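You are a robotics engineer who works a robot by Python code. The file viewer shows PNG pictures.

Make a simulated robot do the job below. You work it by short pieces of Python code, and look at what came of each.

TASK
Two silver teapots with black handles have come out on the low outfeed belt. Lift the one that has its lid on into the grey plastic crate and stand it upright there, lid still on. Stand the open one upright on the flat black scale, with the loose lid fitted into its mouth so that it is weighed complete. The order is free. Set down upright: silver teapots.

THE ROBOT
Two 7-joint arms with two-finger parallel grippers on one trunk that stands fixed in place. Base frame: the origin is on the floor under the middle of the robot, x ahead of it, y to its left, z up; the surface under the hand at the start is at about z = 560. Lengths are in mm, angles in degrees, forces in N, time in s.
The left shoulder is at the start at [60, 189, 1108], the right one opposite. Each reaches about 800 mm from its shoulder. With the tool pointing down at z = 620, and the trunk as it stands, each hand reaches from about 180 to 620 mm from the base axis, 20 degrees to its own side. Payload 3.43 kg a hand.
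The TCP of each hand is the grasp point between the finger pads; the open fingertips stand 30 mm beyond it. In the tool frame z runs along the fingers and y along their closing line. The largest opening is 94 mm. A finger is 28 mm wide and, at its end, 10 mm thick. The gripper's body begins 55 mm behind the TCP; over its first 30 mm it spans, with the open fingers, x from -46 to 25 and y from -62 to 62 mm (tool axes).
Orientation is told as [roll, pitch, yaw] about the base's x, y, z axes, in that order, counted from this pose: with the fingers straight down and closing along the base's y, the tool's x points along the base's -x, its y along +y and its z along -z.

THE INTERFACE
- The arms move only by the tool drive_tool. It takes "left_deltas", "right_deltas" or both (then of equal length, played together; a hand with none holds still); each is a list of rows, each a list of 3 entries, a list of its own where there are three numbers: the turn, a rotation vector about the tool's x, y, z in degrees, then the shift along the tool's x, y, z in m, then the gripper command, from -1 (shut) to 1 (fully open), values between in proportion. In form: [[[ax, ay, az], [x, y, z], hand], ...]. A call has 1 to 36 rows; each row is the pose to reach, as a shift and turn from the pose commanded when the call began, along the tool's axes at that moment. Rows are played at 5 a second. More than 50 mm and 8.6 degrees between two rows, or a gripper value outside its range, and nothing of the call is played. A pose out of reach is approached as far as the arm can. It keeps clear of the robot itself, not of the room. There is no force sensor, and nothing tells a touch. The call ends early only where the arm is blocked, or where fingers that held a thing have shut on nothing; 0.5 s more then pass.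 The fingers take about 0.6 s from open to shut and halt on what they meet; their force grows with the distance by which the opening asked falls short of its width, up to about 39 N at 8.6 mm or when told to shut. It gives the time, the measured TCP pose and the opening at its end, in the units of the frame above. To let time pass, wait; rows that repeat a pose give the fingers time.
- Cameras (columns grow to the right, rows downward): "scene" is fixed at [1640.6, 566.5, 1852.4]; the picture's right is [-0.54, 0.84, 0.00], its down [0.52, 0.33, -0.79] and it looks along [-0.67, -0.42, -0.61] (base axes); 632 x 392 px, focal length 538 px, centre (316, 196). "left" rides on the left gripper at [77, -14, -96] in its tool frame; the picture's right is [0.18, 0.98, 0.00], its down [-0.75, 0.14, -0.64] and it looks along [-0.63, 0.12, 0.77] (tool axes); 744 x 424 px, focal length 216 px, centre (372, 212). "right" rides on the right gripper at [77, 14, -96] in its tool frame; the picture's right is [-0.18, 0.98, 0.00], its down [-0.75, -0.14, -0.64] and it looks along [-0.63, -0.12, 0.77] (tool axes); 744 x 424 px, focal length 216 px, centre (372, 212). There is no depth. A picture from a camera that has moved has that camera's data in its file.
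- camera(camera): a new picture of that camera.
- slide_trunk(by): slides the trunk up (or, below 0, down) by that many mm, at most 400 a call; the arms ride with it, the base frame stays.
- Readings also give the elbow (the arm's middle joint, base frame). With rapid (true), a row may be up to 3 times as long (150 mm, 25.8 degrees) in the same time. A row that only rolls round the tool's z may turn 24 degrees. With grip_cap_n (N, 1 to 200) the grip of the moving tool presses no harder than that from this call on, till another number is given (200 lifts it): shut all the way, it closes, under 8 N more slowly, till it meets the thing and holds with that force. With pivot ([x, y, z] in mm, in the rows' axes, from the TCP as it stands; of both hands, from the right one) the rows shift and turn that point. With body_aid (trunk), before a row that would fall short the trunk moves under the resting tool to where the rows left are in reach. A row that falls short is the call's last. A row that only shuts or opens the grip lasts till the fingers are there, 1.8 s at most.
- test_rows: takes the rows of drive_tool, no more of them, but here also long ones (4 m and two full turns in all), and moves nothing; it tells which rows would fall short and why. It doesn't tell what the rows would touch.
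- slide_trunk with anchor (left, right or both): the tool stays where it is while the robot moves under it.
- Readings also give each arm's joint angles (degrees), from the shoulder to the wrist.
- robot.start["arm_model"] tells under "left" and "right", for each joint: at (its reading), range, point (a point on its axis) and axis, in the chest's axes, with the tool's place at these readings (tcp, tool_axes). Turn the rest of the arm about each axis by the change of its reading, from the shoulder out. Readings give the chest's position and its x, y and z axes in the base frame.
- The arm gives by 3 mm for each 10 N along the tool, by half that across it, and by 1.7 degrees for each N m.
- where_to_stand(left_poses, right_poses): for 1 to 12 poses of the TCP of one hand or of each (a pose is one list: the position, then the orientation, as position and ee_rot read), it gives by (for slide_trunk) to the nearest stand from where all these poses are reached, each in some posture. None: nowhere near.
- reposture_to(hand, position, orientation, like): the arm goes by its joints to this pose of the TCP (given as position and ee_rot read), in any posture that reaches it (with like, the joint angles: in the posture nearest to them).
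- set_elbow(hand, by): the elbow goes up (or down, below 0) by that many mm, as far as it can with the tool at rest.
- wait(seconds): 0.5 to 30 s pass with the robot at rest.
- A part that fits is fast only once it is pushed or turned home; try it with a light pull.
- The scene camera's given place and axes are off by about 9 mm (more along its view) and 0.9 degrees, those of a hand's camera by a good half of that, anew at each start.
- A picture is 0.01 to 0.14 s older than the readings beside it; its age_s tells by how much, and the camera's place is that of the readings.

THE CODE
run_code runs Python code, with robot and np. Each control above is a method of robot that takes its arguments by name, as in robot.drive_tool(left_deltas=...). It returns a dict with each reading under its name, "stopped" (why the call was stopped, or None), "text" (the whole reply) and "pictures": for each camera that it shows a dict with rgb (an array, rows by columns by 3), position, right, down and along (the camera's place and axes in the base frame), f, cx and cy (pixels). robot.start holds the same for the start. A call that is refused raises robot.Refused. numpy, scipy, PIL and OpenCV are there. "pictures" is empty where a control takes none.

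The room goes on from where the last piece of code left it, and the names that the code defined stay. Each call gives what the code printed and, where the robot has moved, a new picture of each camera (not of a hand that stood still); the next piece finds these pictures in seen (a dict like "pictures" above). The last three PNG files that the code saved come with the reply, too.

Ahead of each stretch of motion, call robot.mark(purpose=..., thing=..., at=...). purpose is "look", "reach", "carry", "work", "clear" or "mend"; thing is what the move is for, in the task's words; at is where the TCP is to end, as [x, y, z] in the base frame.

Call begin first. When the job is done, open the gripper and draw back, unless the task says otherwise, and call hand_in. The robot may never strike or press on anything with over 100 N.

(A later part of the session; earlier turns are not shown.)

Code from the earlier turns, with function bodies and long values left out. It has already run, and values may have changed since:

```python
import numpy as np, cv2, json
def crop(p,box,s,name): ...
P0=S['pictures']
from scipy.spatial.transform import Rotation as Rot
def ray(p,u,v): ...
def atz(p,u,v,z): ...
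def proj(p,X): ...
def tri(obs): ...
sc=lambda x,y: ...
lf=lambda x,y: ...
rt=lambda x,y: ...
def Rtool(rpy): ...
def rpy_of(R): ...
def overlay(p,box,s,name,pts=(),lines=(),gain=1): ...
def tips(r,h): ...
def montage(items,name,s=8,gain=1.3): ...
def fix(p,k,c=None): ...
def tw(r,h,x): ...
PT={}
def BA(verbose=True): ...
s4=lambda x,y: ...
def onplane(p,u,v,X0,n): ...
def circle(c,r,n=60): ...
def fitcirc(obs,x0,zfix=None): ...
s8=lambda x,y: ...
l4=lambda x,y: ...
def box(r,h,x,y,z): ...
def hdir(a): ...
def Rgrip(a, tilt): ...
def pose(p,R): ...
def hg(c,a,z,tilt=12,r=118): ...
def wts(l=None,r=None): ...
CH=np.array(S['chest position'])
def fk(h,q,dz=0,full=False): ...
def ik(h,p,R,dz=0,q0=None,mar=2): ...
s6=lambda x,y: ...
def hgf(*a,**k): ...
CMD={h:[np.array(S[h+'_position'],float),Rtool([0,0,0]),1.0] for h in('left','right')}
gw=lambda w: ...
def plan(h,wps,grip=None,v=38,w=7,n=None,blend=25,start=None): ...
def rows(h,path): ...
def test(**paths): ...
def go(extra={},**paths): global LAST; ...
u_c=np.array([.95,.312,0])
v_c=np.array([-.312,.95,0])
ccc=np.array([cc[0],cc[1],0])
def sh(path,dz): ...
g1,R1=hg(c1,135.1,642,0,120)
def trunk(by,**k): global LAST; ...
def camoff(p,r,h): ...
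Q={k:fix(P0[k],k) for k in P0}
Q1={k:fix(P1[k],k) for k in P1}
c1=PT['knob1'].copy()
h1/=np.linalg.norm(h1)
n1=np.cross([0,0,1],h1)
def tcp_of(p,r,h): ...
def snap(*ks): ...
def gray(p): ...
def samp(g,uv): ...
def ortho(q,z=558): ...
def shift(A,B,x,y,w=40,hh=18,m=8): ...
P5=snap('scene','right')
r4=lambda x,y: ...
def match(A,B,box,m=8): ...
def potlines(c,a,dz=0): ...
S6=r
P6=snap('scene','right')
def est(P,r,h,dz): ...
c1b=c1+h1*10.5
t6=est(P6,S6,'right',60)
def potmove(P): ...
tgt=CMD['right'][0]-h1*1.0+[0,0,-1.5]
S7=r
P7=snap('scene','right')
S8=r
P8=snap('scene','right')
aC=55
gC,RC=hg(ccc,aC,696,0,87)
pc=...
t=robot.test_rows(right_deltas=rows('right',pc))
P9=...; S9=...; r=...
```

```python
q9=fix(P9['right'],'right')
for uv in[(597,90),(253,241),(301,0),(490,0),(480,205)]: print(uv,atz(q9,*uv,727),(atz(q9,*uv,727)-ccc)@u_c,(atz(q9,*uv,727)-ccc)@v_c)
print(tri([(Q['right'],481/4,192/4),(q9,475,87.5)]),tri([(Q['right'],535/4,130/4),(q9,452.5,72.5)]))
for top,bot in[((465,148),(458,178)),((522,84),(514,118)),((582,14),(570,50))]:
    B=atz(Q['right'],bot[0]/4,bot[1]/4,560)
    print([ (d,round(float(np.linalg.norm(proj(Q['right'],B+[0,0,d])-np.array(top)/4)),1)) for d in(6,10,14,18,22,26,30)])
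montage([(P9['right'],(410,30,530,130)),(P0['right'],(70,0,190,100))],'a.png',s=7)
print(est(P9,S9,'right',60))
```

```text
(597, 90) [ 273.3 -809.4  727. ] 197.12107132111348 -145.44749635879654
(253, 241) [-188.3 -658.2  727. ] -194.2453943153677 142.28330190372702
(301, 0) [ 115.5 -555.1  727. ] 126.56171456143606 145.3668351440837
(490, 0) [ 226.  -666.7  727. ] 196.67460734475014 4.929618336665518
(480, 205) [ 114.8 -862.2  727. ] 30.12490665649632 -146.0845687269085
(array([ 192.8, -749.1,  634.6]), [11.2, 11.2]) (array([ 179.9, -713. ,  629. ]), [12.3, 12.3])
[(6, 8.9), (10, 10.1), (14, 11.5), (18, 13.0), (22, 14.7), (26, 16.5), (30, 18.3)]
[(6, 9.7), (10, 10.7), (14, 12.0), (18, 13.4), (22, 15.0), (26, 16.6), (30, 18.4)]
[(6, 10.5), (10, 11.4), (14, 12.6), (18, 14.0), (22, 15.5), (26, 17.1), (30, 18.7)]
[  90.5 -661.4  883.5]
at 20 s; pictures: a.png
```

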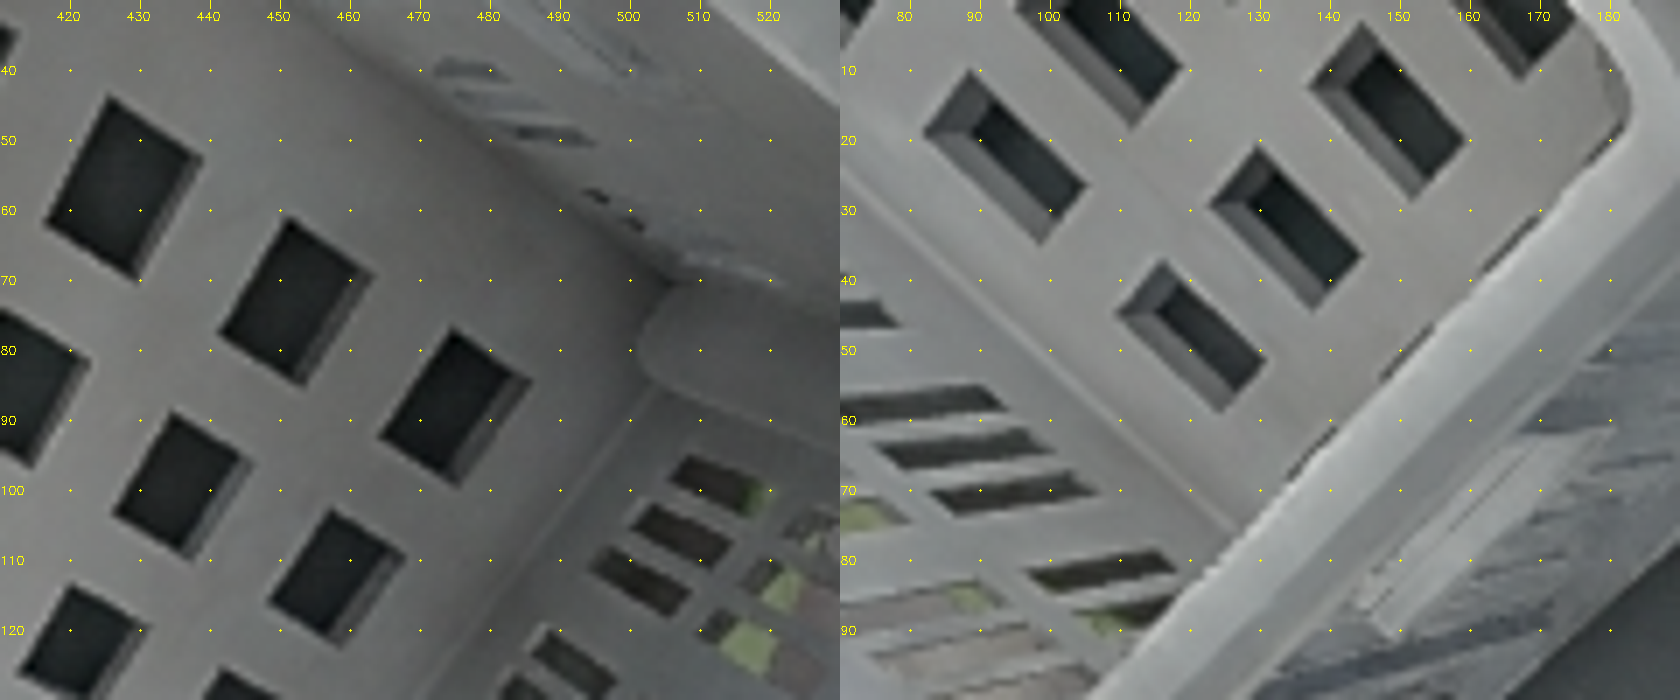

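```python
print(tri([(Q['right'],120.3,48.1),(q9,458,112.6)]),tri([(Q['right'],133.8,32.8),(q9,436,99.5)]))
for top,bot in[((109.3,44.7),(115,43)),((81.7,18.8),(88.5,17.3)),((122.8,29),(128.3,27.8))]:
    B=atz(Q['right'],*bot,560)
    print([ (d,round(float(np.linalg.norm(proj(Q['right'],B+[0,0,d])-np.array(top))),1)) for d in(6,8,10,12,14,16)])
print([atz(Q['right'],120.3,48.1,z)-atz(q9,458,112.6,z) for z in(560,570,580)])
```

```text
(array([ 175.3, -801.5,  565.3]), [1.6, 1.6]) (array([ 160. , -754.8,  566.5]), [1.9, 1.9])
[(6, 3.3), (8, 2.5), (10, 1.8), (12, 1.4), (14, 1.7), (16, 2.3)]
[(6, 3.9), (8, 2.9), (10, 2.2), (12, 1.8), (14, 2.1), (16, 2.9)]
[(6, 3.0), (8, 2.2), (10, 1.5), (12, 1.3), (14, 1.6), (16, 2.4)]
[array([ 1.8, -4.2,  0. ]), array([3.8, 0.2, 0. ]), array([5.8, 4.6, 0. ])]
at 20 s; pictures: none, as the robot has not moved
```

```python
gC[2]=702
robot.mark(purpose='carry',thing='teapot with its lid on, into the grey crate',at=gC.tolist())
p0=CMD['right'][0]
zs=[878,858,830,800,772,748,730,718,711,706,703,702]
pc=[(np.array([p0[0],p0[1],z]),RC,-1) for z in zs]
t=robot.test_rows(right_deltas=rows('right',pc));print(t['text'])
if 'every row' in t['text']:
    r=go(right=pc);S10=r;P10=snap('scene','right');print(est(P10,S10,'right',60))
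    montage([(P9['right'],(320,70,480,270)),(P10['right'],(320,70,480,270))],'b.png',s=5,gain=1.7)
    montage([(P10['scene'],(200,40,340,190))],'a.png',s=7)
```

```text
every row is in reach
right cmd [  90.5 -661.5  702. ] [   0.    0. -125.] got [91.6, -662.8, 703.9] [-0.3, -0.5, -125.2] 13.7 [86.2, 81.1, 20.8, 47.4, -0.9, 30.5, 39.9]
t 22.6 chest [1.6, -1.1, 1165.1] stopped None
[  91.2 -663.1  704.1]
at 23 s; pictures: scene, right, b.png, a.png
```

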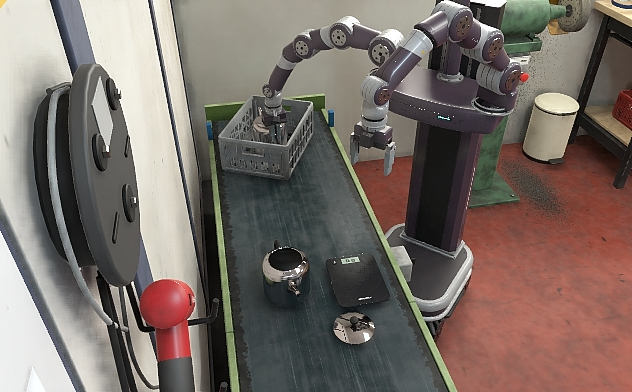

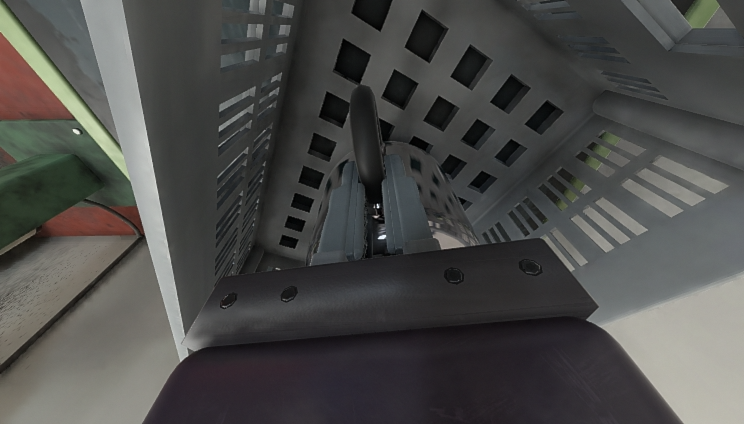

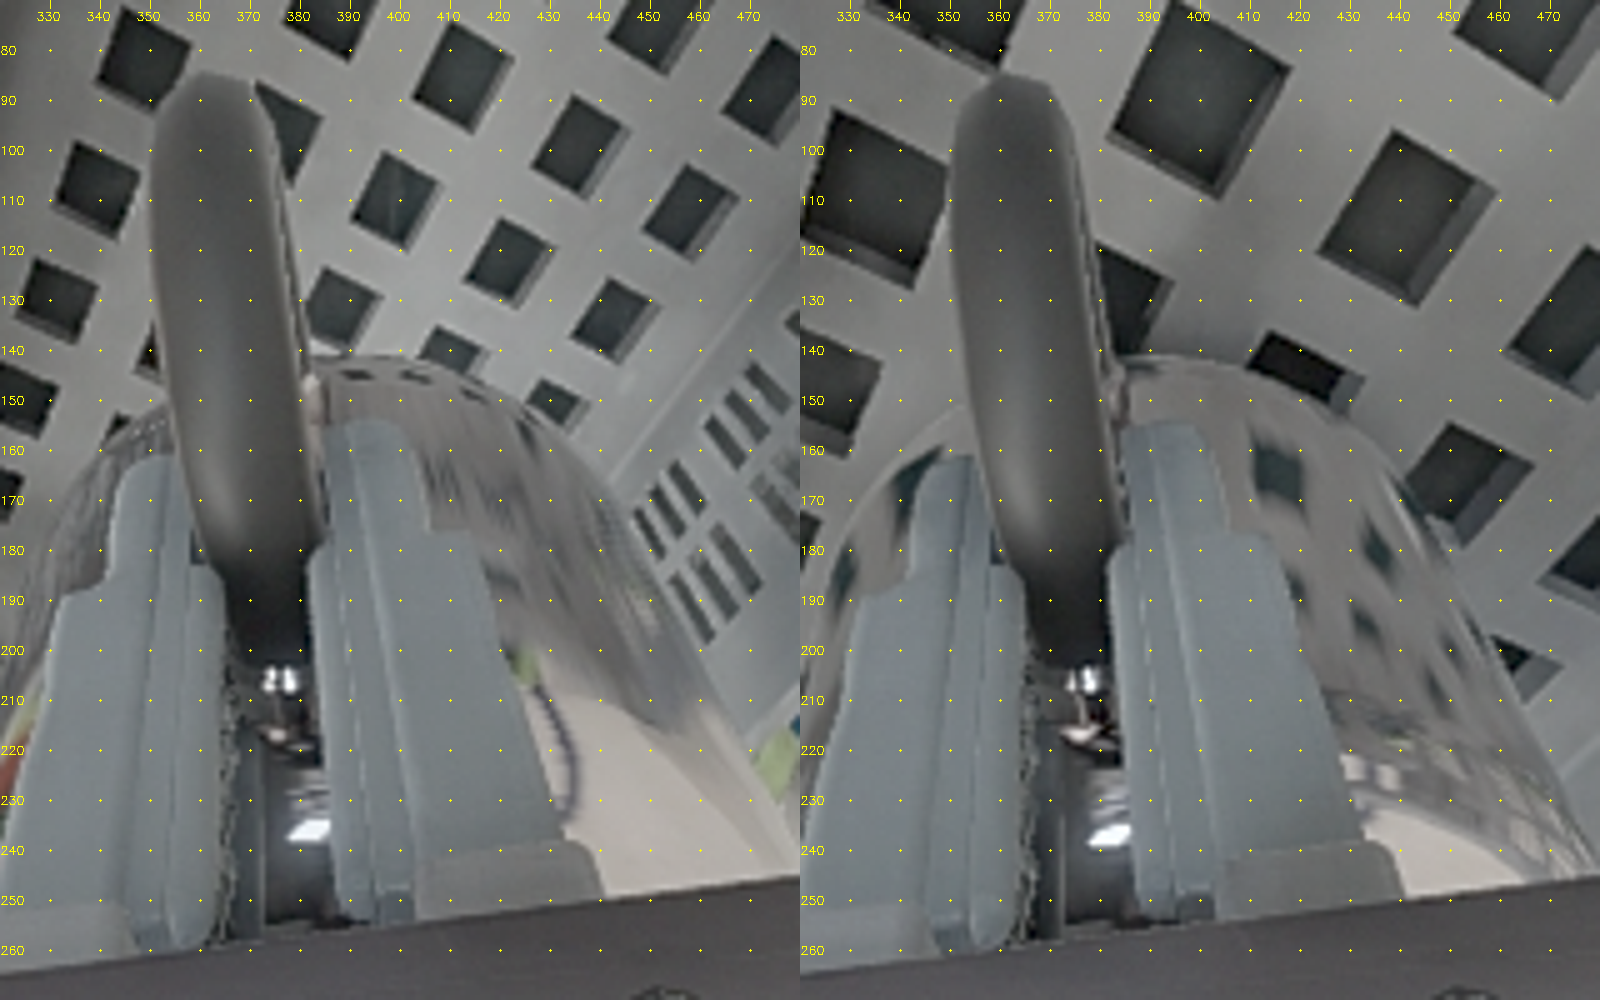

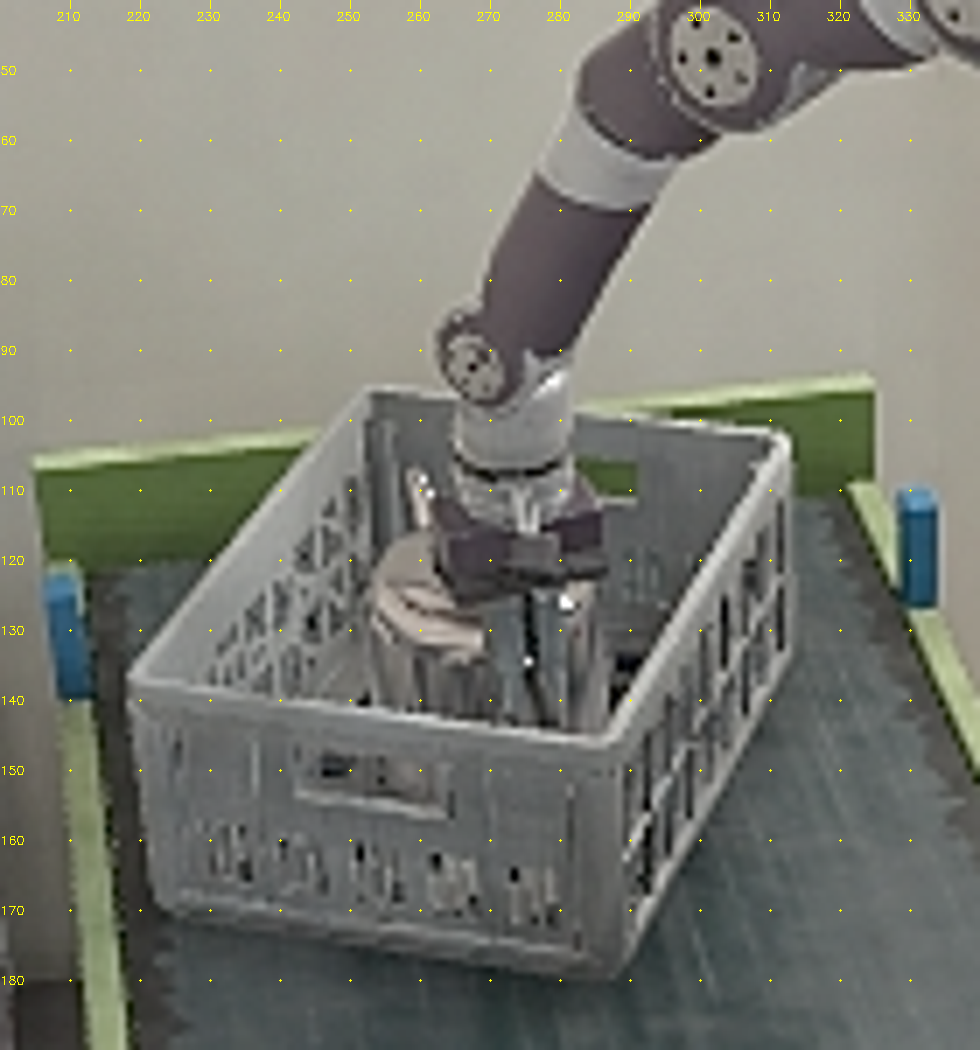

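```python
p0=CMD['right'][0].copy();up=p0+hdir(aC)*14+[0,0,150]
robot.mark(purpose='clear',thing='teapot with its lid on, in the grey crate',at=up.tolist())
pc=[(p0,RC,gw(36))]
pc+=plan('right',[(p0+hdir(aC)*7+[0,0,20],RC),(up,RC)],grip=gw(50),v=32,start=pc[-1],blend=8)
r=go(right=pc);S11=r;P11=snap('scene','right');print(est(P11,S11,'right',60))
montage([(P11['scene'],(200,40,340,190))],'a.png',s=7)
def lean(R,toward,tau):
    ax=np.cross([0,0,1],hdir(toward));return Rot.from_rotvec(ax*np.radians(tau)).as_matrix()@R
a2=231
for tau in(6,10,13,16):
    R=lean(Rgrip(a2,0),174,tau);p=np.array([687,-180,691.])+hdir(a2)*90
    print('pot2',tau,[(dz,ik('right',p,R,dz,[6,60,20,50,0,40,-50],mar=3)[1],ik('right',p+[-15,0,60],R,dz,[6,60,20,50,0,40,-50],mar=3)[1]) for dz in(0,-50,-100,-150,-200,-250)])
for t in(22,26,30,35,40):
    R=Rgrip(170,t);p=np.array([699,75,600.])-R[:,2]*18;p2=np.array([535,-4,758.+30])-R[:,2]*18
    print('lid',t,[(dz,ik('left',p,R,dz,[-10,80,10,30,0,30,0],mar=3)[1],ik('left',p2,R,dz,[-10,80,10,30,0,30,0],mar=3)[1]) for dz in(0,-50,-100,-150,-200,-250)])
```

```text
right cmd [  98.6 -650.   852. ] [   0.    0. -125.] got [98.9, -649.9, 848.2] [-0.1, -0.2, -125.0] 49.9 [85.3, 51.1, 27.0, 69.4, -0.2, 32.3, 39.9]
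t 24.9 chest [1.9, -2.3, 1165.1] stopped None
[  98.4 -650.2  849.6]
pot2 6 [(0, 0.0, 0.0), (-50, 0.0, 0.0), (-100, 0.0, 0.0), (-150, 0.0, 0.0), (-200, 0.0, 3.7), (-250, 7.1, 14.0)]
pot2 10 [(0, 0.0, 0.0), (-50, 0.0, 0.0), (-100, 0.0, 0.0), (-150, 0.0, 0.0), (-200, 0.0, 0.0), (-250, 0.0, 3.0)]
pot2 13 [(0, 0.0, 0.0), (-50, 0.0, 0.0), (-100, 0.0, 0.0), (-150, 0.0, 0.0), (-200, 0.0, 0.0), (-250, 0.0, 0.0)]
pot2 16 [(0, 0.0, 0.0), (-50, 0.0, 0.0), (-100, 0.0, 0.0), (-150, 0.0, 0.0), (-200, 0.0, 0.0), (-250, 0.0, 0.0)]
lid 22 [(0, 37.3, 0.0), (-50, 18.5, 0.0), (-100, 3.8, 0.0), (-150, 0.0, 0.0), (-200, 0.0, 0.0), (-250, 0.0, 0.0)]
lid 26 [(0, 30.5, 0.0), (-50, 10.7, 0.0), (-100, 0.0, 0.0), (-150, 0.0, 0.0), (-200, 0.0, 0.0), (-250, 0.0, 0.0)]
lid 30 [(0, 24.3, 0.0), (-50, 3.3, 0.0), (-100, 0.0, 0.0), (-150, 0.0, 0.0), (-200, 0.0, 0.0), (-250, 0.0, 0.0)]
lid 35 [(0, 17.4, 0.0), (-50, 0.0, 0.0), (-100, 0.0, 0.0), (-150, 0.0, 0.0), (-200, 0.0, 0.0), (-250, 0.0, 0.0)]
lid 40 [(0, 11.9, 0.0), (-50, 0.0, 0.0), (-100, 0.0, 0.0), (-150, 0.0, 0.0), (-200, 0.0, 0.0), (-250, 0.0, 0.0)]
at 25 s; pictures: scene, right, a.png
```

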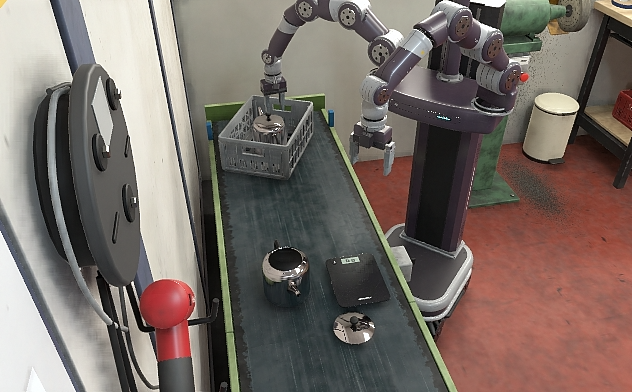

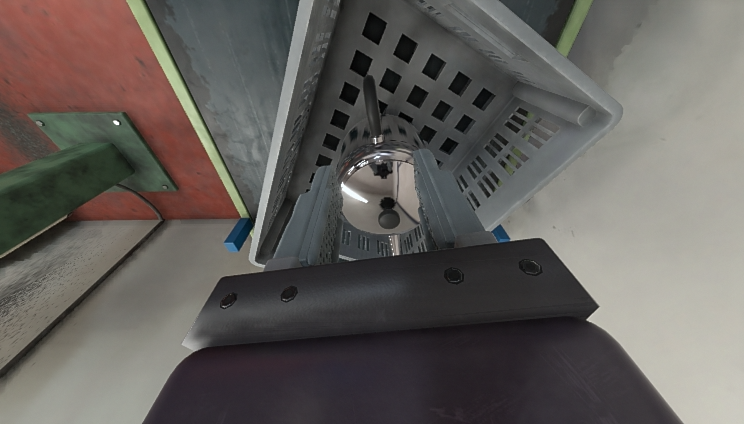

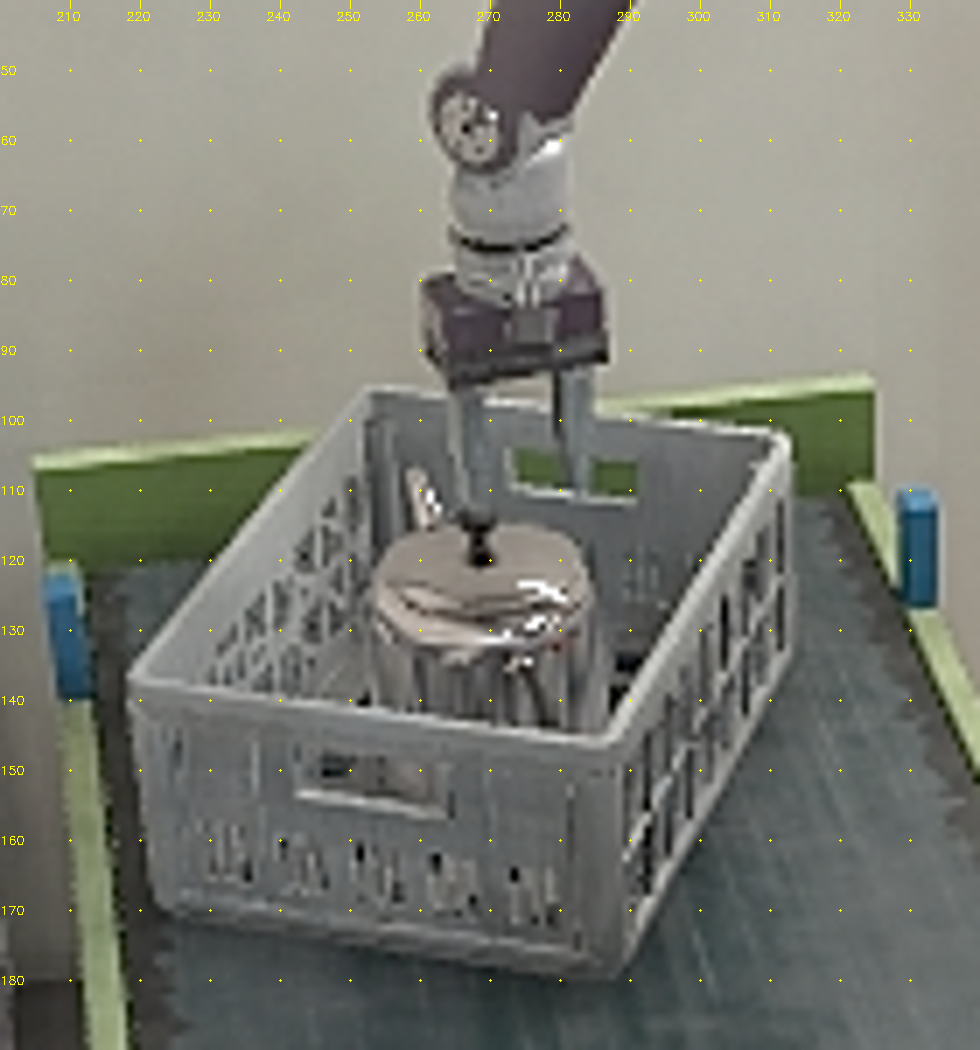

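```python
s8=lambda x,y:(Q['scene'],250+x/8,230+y/8)
l4=lambda x,y:(Q['left'],190+x/4,y/4)
l6=lambda x,y:(Q1['left'],215+x/6,20+y/6)
mouth=[s8(*a) for a in[(149,238),(175,185),(240,152),(290,146),(360,163),(405,200),(416,236),(395,283),(340,316),(280,325),(210,311),(165,278)]]+[l4(*a) for a in[(198,710),(212,672),(250,649),(290,646),(330,660),(355,682),(210,750),(240,786)]]+[r4(*a) for a in[(653,948),(670,915),(720,892),(765,890),(665,980),(720,992),(780,978),(803,950)]]+[l6(*a) for a in[(224,865),(250,802),(325,773),(400,795),(440,835),(240,930),(280,970)]]
m2,e=fitcirc(mouth,[697,-165,700,50]);print('mouth',m2,e)
c2=np.array([m2[0],m2[1],0]);a2=230.5
def potgrip(c,a,zb=680.7,r=88.3,tau=8,rel=-57):
    R=lean(Rgrip(a,0),a+rel,tau);return np.array([c[0],c[1],zb])+hdir(a)*r-R[:,2]*11,R
g2,R2=potgrip(c2,a2);pre2=g2+hdir(a2)*22+[0,0,75]
kn=PT['lidknob'].copy();RL=Rgrip(170,26);gL=kn-RL[:,2]*17;preL=gL-RL[:,2]*75
CMD['right'][0]=np.array([98.5,-650.1,850.])
pr=plan('right',[((370,-465,835),Rgrip(143,0)),(pre2,R2)],grip=gw(46),v=36,w=7.8)
pl=plan('left',[(preL+[0,0,210],RL)],grip=gw(56),n=len(pr))
print(len(pr),g2,pre2,gL,preL);test(right=pr,left=pl)
cS=np.array([534,-5,0.]);gS,RS=potgrip(cS,a2,701)
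test(right=[pr[11],pr[-1]]+sh([(pre2,R2,0),(g2,R2,0),(g2+[-10,10,55],R2,0),(gS+[0,0,35],RS,0),(gS,RS,0)],-210),left=[pl[11],pl[-1]]+sh([(preL,RL,0),(gL,RL,0),(gL+[-25,10,200],RL,0),(gL+[-25,10,200],RL,0),(gL+[-25,10,200],RL,0)],-210))
```

```text
mouth [ 687.2 -179.   706.    50.4] 1.9095873903966805
25 [ 629.5 -246.9  691.6] [ 615.5 -263.9  766.6] [691.8  76.6 615.1] [659.4  82.4 682.6]
every row is in reach
every row is in reach
at 25 s; pictures: scene
```

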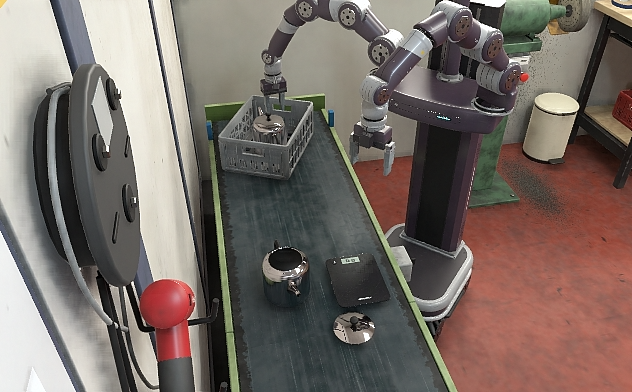

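```python
robot.mark(purpose='reach',thing='handle of the open teapot (right hand) and the loose lid (left hand)',at=g2.tolist())
r=go(right=pr,left=pl);S12=r;P12=snap('scene','right','left')
print(est(P12,S12,'right',60),est(P12,S12,'left',60))
def pot2lines(c,a,dz=0):
    L=potlines(c,a,dz);L[2]=circle([c[0],c[1],704+dz],50.5);return L
overlay(fix(P12['right'],'right'),(280,70,490,270),6,'a.png',lines=pot2lines(c2,a2)+tips(S12,'right'),gain=1.5)
montage([(P12['left'],(150,30,480,270))],'b.png',s=4)
```

```text
right cmd [ 615.5 -263.9  766.6] [-6.7 -4.3 50.8] got [614.0, -263.8, 764.2] [-6.6, -4.3, 50.7] 46.4 [7.8, 82.5, 13.0, 39.4, 0.3, 37.0, -58.5]
left cmd [659.4  82.4 892.6] [  0. -26. -10.] got [657.9, 83.4, 894.6] [0.0, -25.5, -9.7] 57.4 [-10.1, 63.5, 8.4, 64.3, -0.5, 18.0, 0.8]
t 31.1 chest [3.9, -0.5, 1164.6] stopped None
[ 613.8 -264.   766.3] [657.9  83.2 895.7]
at 31 s; pictures: scene, right, left, a.png, b.png
```

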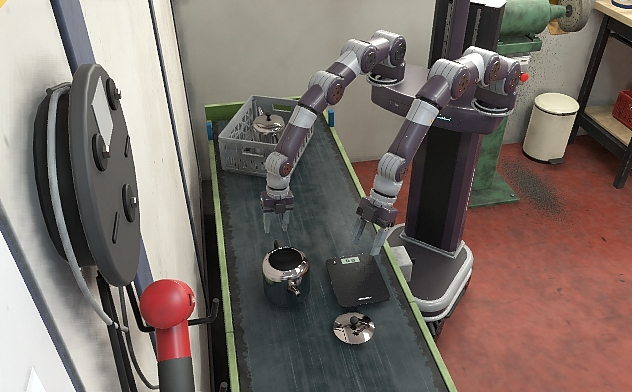

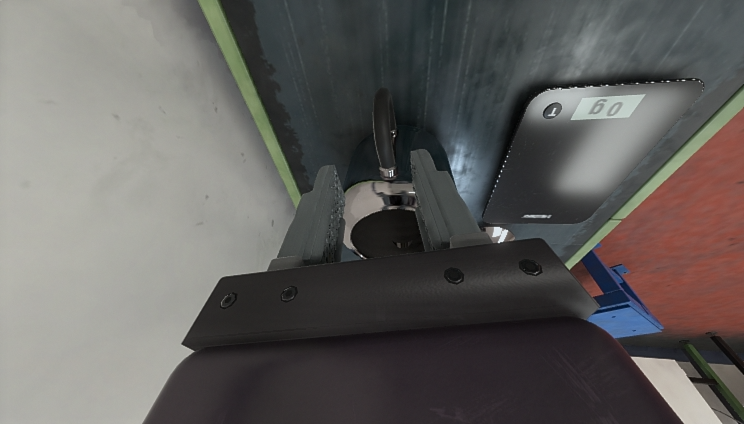

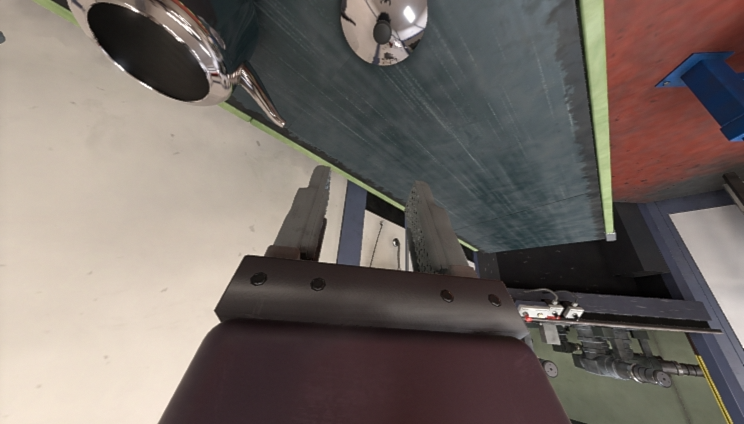

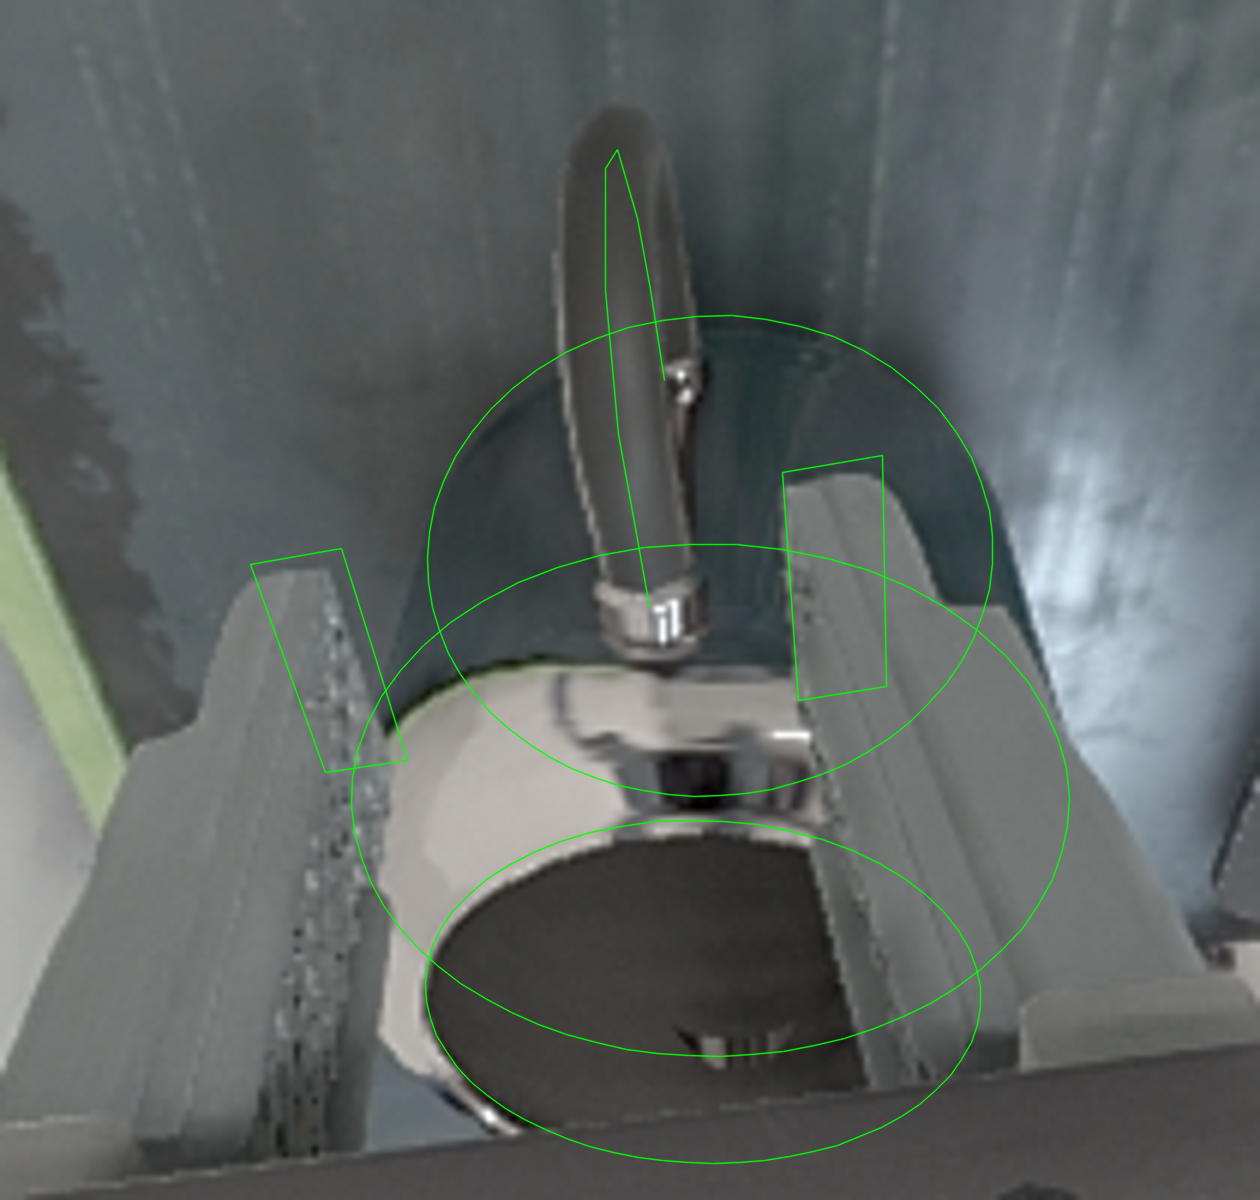

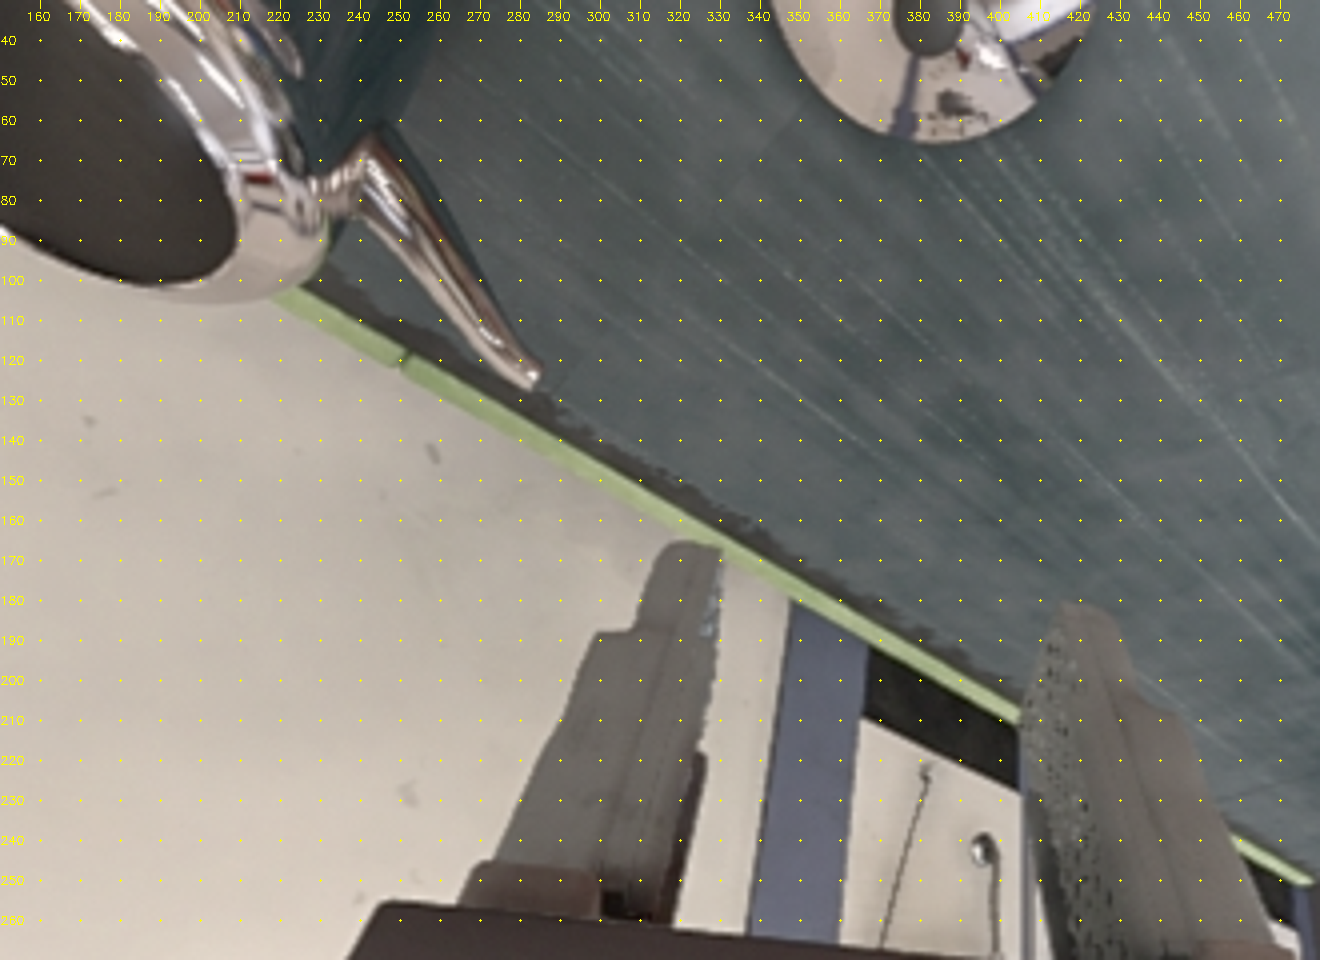

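```python
robot.mark(purpose='reach',thing='knob of the loose lid',at=gL.tolist())
r=trunk(-210,anchor='right');S13=r;P13=snap('scene','right','left');print(r['text'])
DZ=-150
print(est(P13,S13,'right',DZ),est(P13,S13,'left',DZ))
overlay(fix(P13['right'],'right'),(280,70,490,270),6,'a.png',lines=pot2lines(c2,a2),gain=1.5)
overlay(fix(P13['left'],'left'),(280,60,490,260),6,'b.png',pts=[kn],lines=[circle([kn[0],kn[1],567],62)]+tips(S13,'left'),gain=1.3)
montage([(P13['right'],(510,70,660,230)),(P12['left'],(355,0,410,70))],'c.png',s=7)
```

```text
left [659.4  82.4 763.1] [658.0, 81.1, 747.3] [0.0, -25.5, -9.7]
right [ 615.5 -263.9  766.6] [614.4, -264.1, 766.1] [-6.6, -4.3, 50.7]
trunk moved -129.5 None
time_s: 37.2
left_position: [658.0, 81.1, 747.3]
left_ee_rot: [0.0, -25.5, -9.7]
left_width: 57.4
left_joint angles: [-10.1, 62.8, 15.9, 57.3, -0.4, 18.1, 0.7]
left_elbow: [360.1, 134.4, 1105.3]
right_position: [614.4, -264.1, 766.1]
right_ee_rot: [-6.6, -4.3, 50.7]
right_width: 46.4
right_joint angles: [7.8, 58.1, 20.7, 50.8, 0.2, 42.4, -58.4]
right_elbow: [354.7, -228.9, 1116.3]
right hand out of reach, approached as far as the arm can: row 1
trunk travel left (down, up): [-607.0, 383.0]
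chest position: [3.6, -1.6, 1035.1]
chest axes: [[1.0, 0.0, -0.0029], [0.0, 1.0, 0.0005], [0.0029, -0.0005, 1.0]]
[ 613.6 -264.2  740.3] [657.7  82.2 721.8]
at 37 s; pictures: scene, left, a.png, b.png, c.png
```

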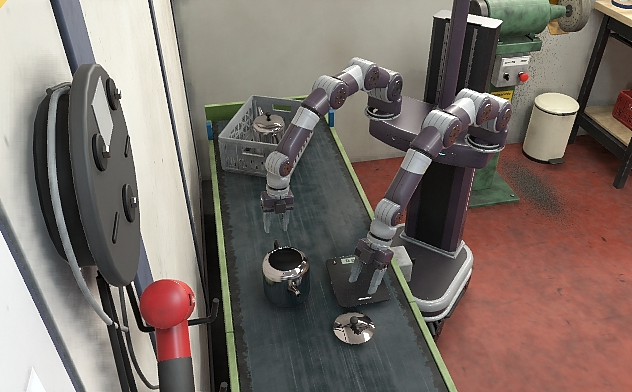

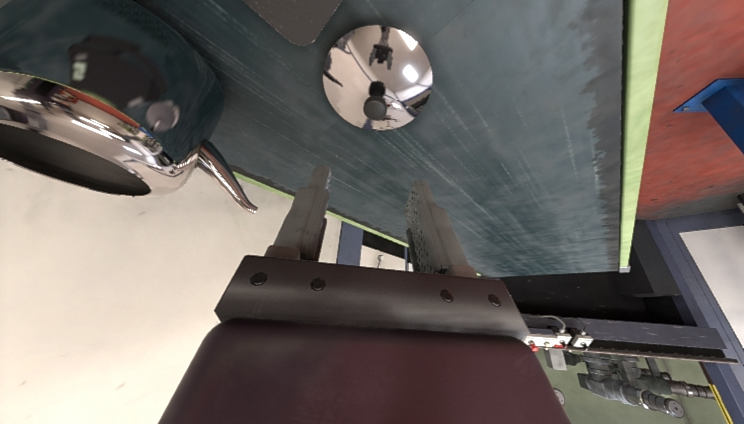

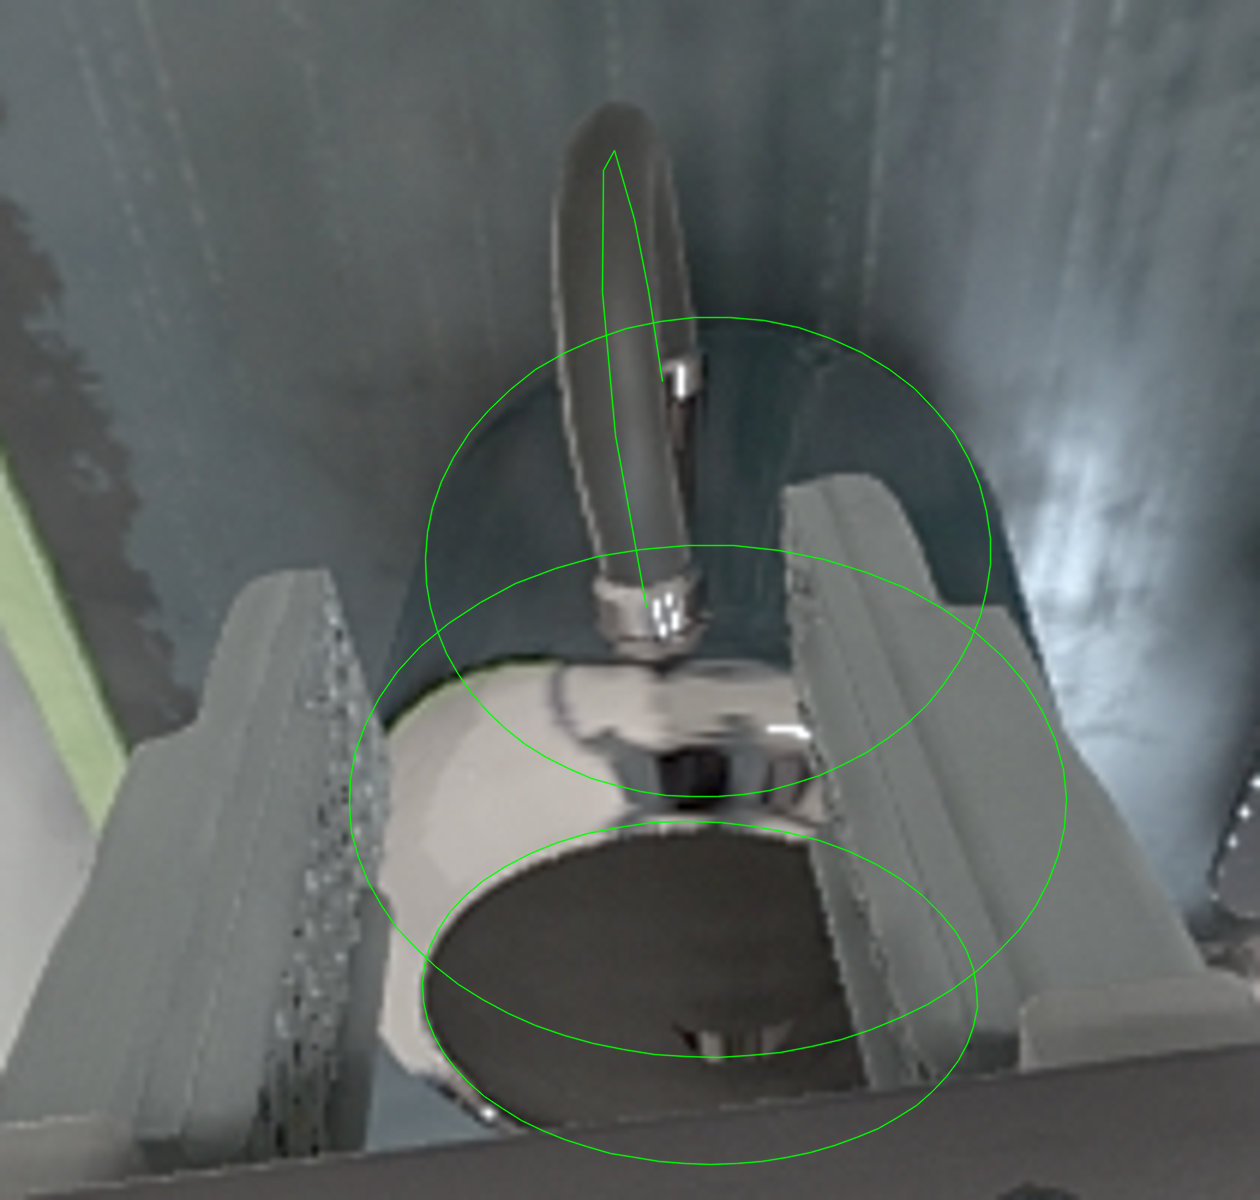

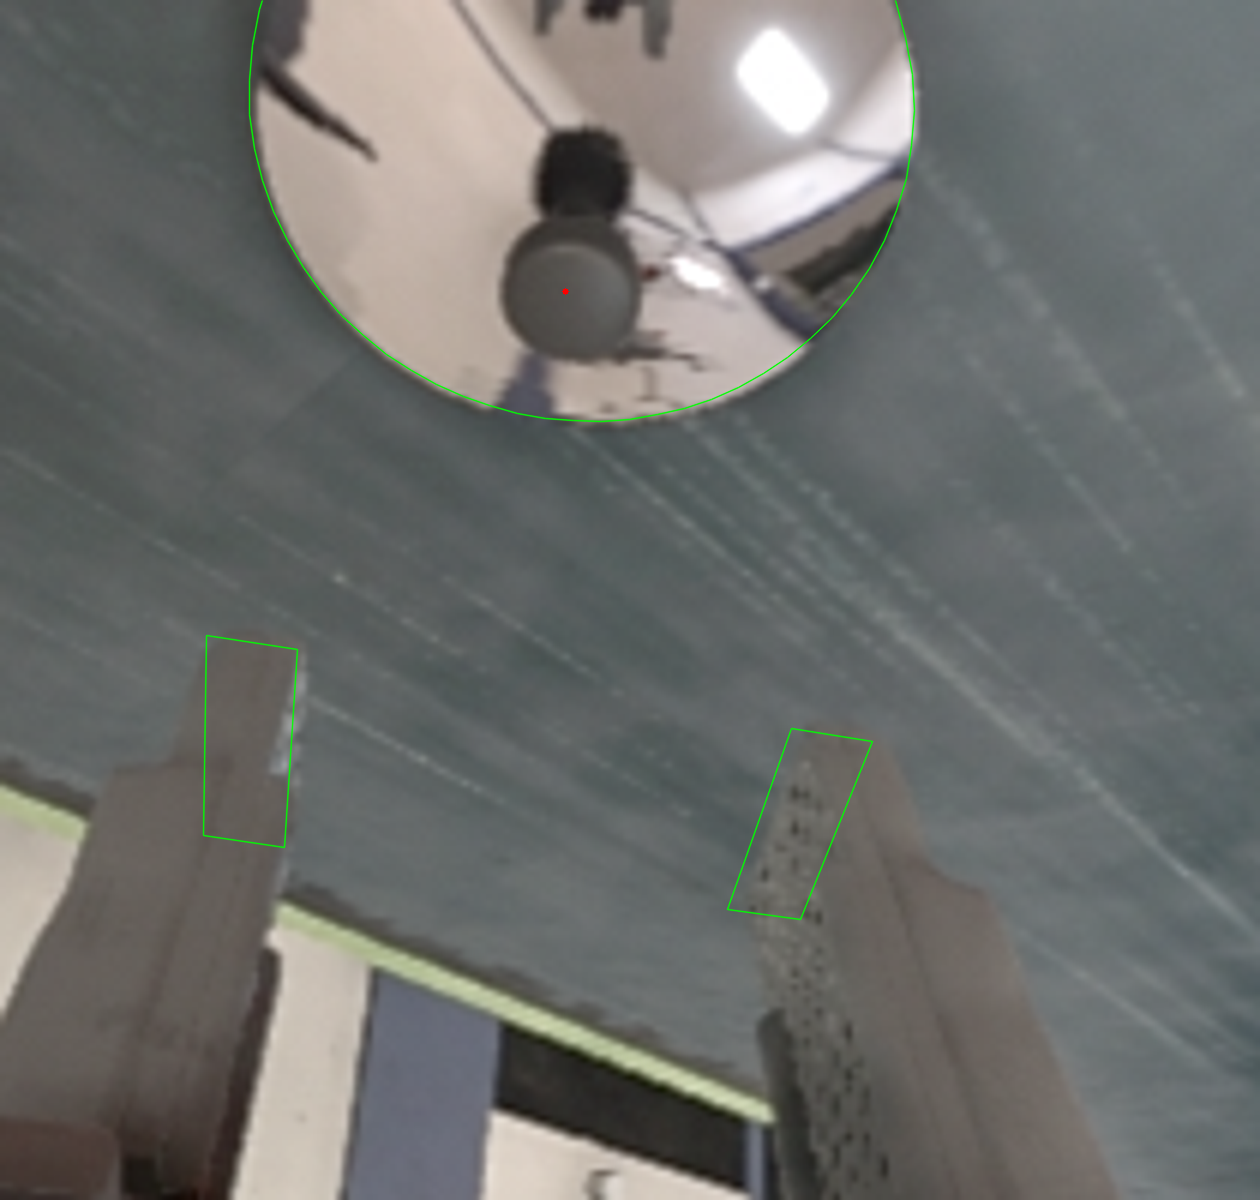

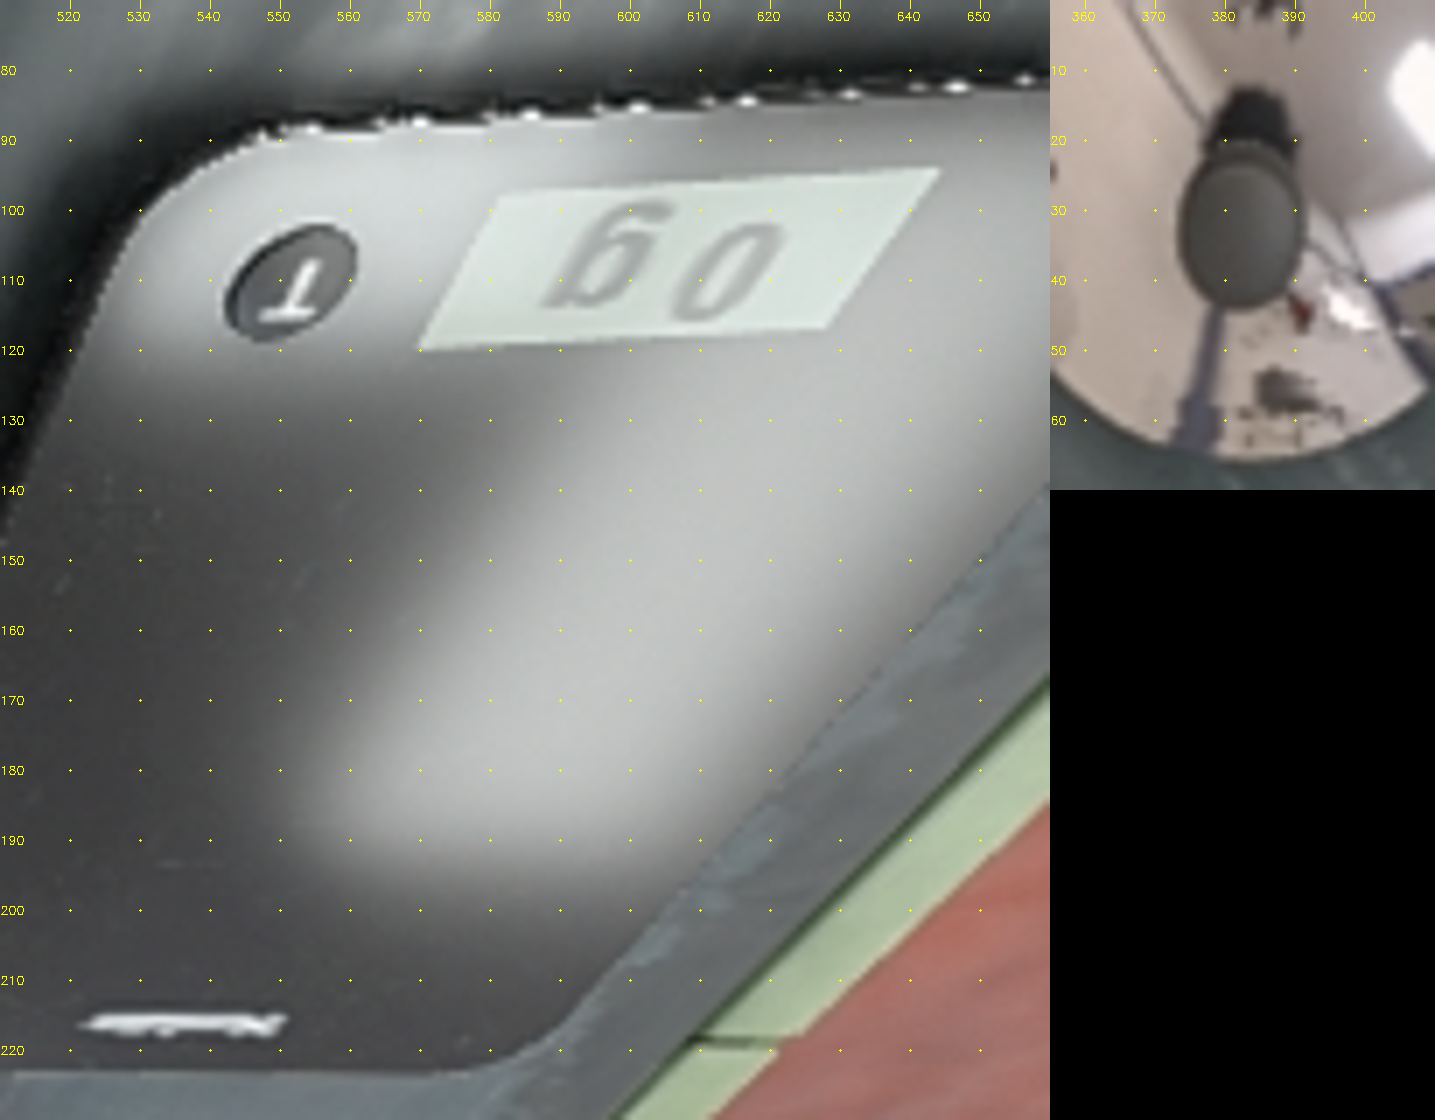

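```python
def est(P,r,h,dz=None):
    dz=r['chest position'][2]-CH[2]
    return (tcp_of(P[h],r,h)+np.array(r[h+'_position']))/2
for h in CMD: CMD[h][0]=est(P13,S13,h)
print((CMD['right'][0]-c2)@hdir(a2),(CMD['right'][0]-c2)@hdir(a2+90))
robot.mark(purpose='reach',thing='handle of the open teapot (right hand) and the loose lid (left hand)',at=g2.tolist())
r=trunk(-64);S14=r;P14=snap('scene','right','left');print(r['text'])
print(est(P14,S14,'right'),est(P14,S14,'left'))
overlay(fix(P14['right'],'right'),(290,90,490,270),6,'a.png',lines=pot2lines(c2,a2),gain=1.5)
overlay(fix(P14['left'],'left'),(280,40,490,240),6,'b.png',pts=[kn],lines=[circle([kn[0],kn[1],567],62)]+tips(S14,'left'),gain=1.3)
```

```text
112.02905671093264 -2.1771712447252383
left [657.7  82.1 682.8] [658.2, 83.7, 683.7] [0.0, -25.5, -9.7]
right [ 614.3 -264.   702.1] [612.4, -263.9, 701.8] [-6.8, -4.3, 50.6]
trunk moved -63.899999999999864 None
time_s: 38.6
left_position: [658.2, 83.7, 683.7]
left_ee_rot: [0.0, -25.5, -9.7]
left_width: 57.4
left_joint angles: [-10.1, 62.7, 16.3, 57.1, -0.4, 18.2, 0.8]
left_elbow: [357.5, 134.9, 1041.3]
right_position: [612.4, -263.9, 701.8]
right_ee_rot: [-6.8, -4.3, 50.6]
right_width: 46.4
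right_joint angles: [7.8, 57.9, 21.2, 50.5, 0.3, 42.4, -58.4]
right_elbow: [356.0, -229.4, 1050.7]
trunk travel left (down, up): [-543.0, 447.0]
chest position: [1.8, -1.2, 971.2]
chest axes: [[1.0, 0.0, -0.0026], [0.0, 1.0, 0.0005], [0.0026, -0.0005, 1.0]]
[ 612.9 -264.5  703. ] [657.8  83.2 683.1]
at 39 s; pictures: scene, right, left, a.png, b.png
```

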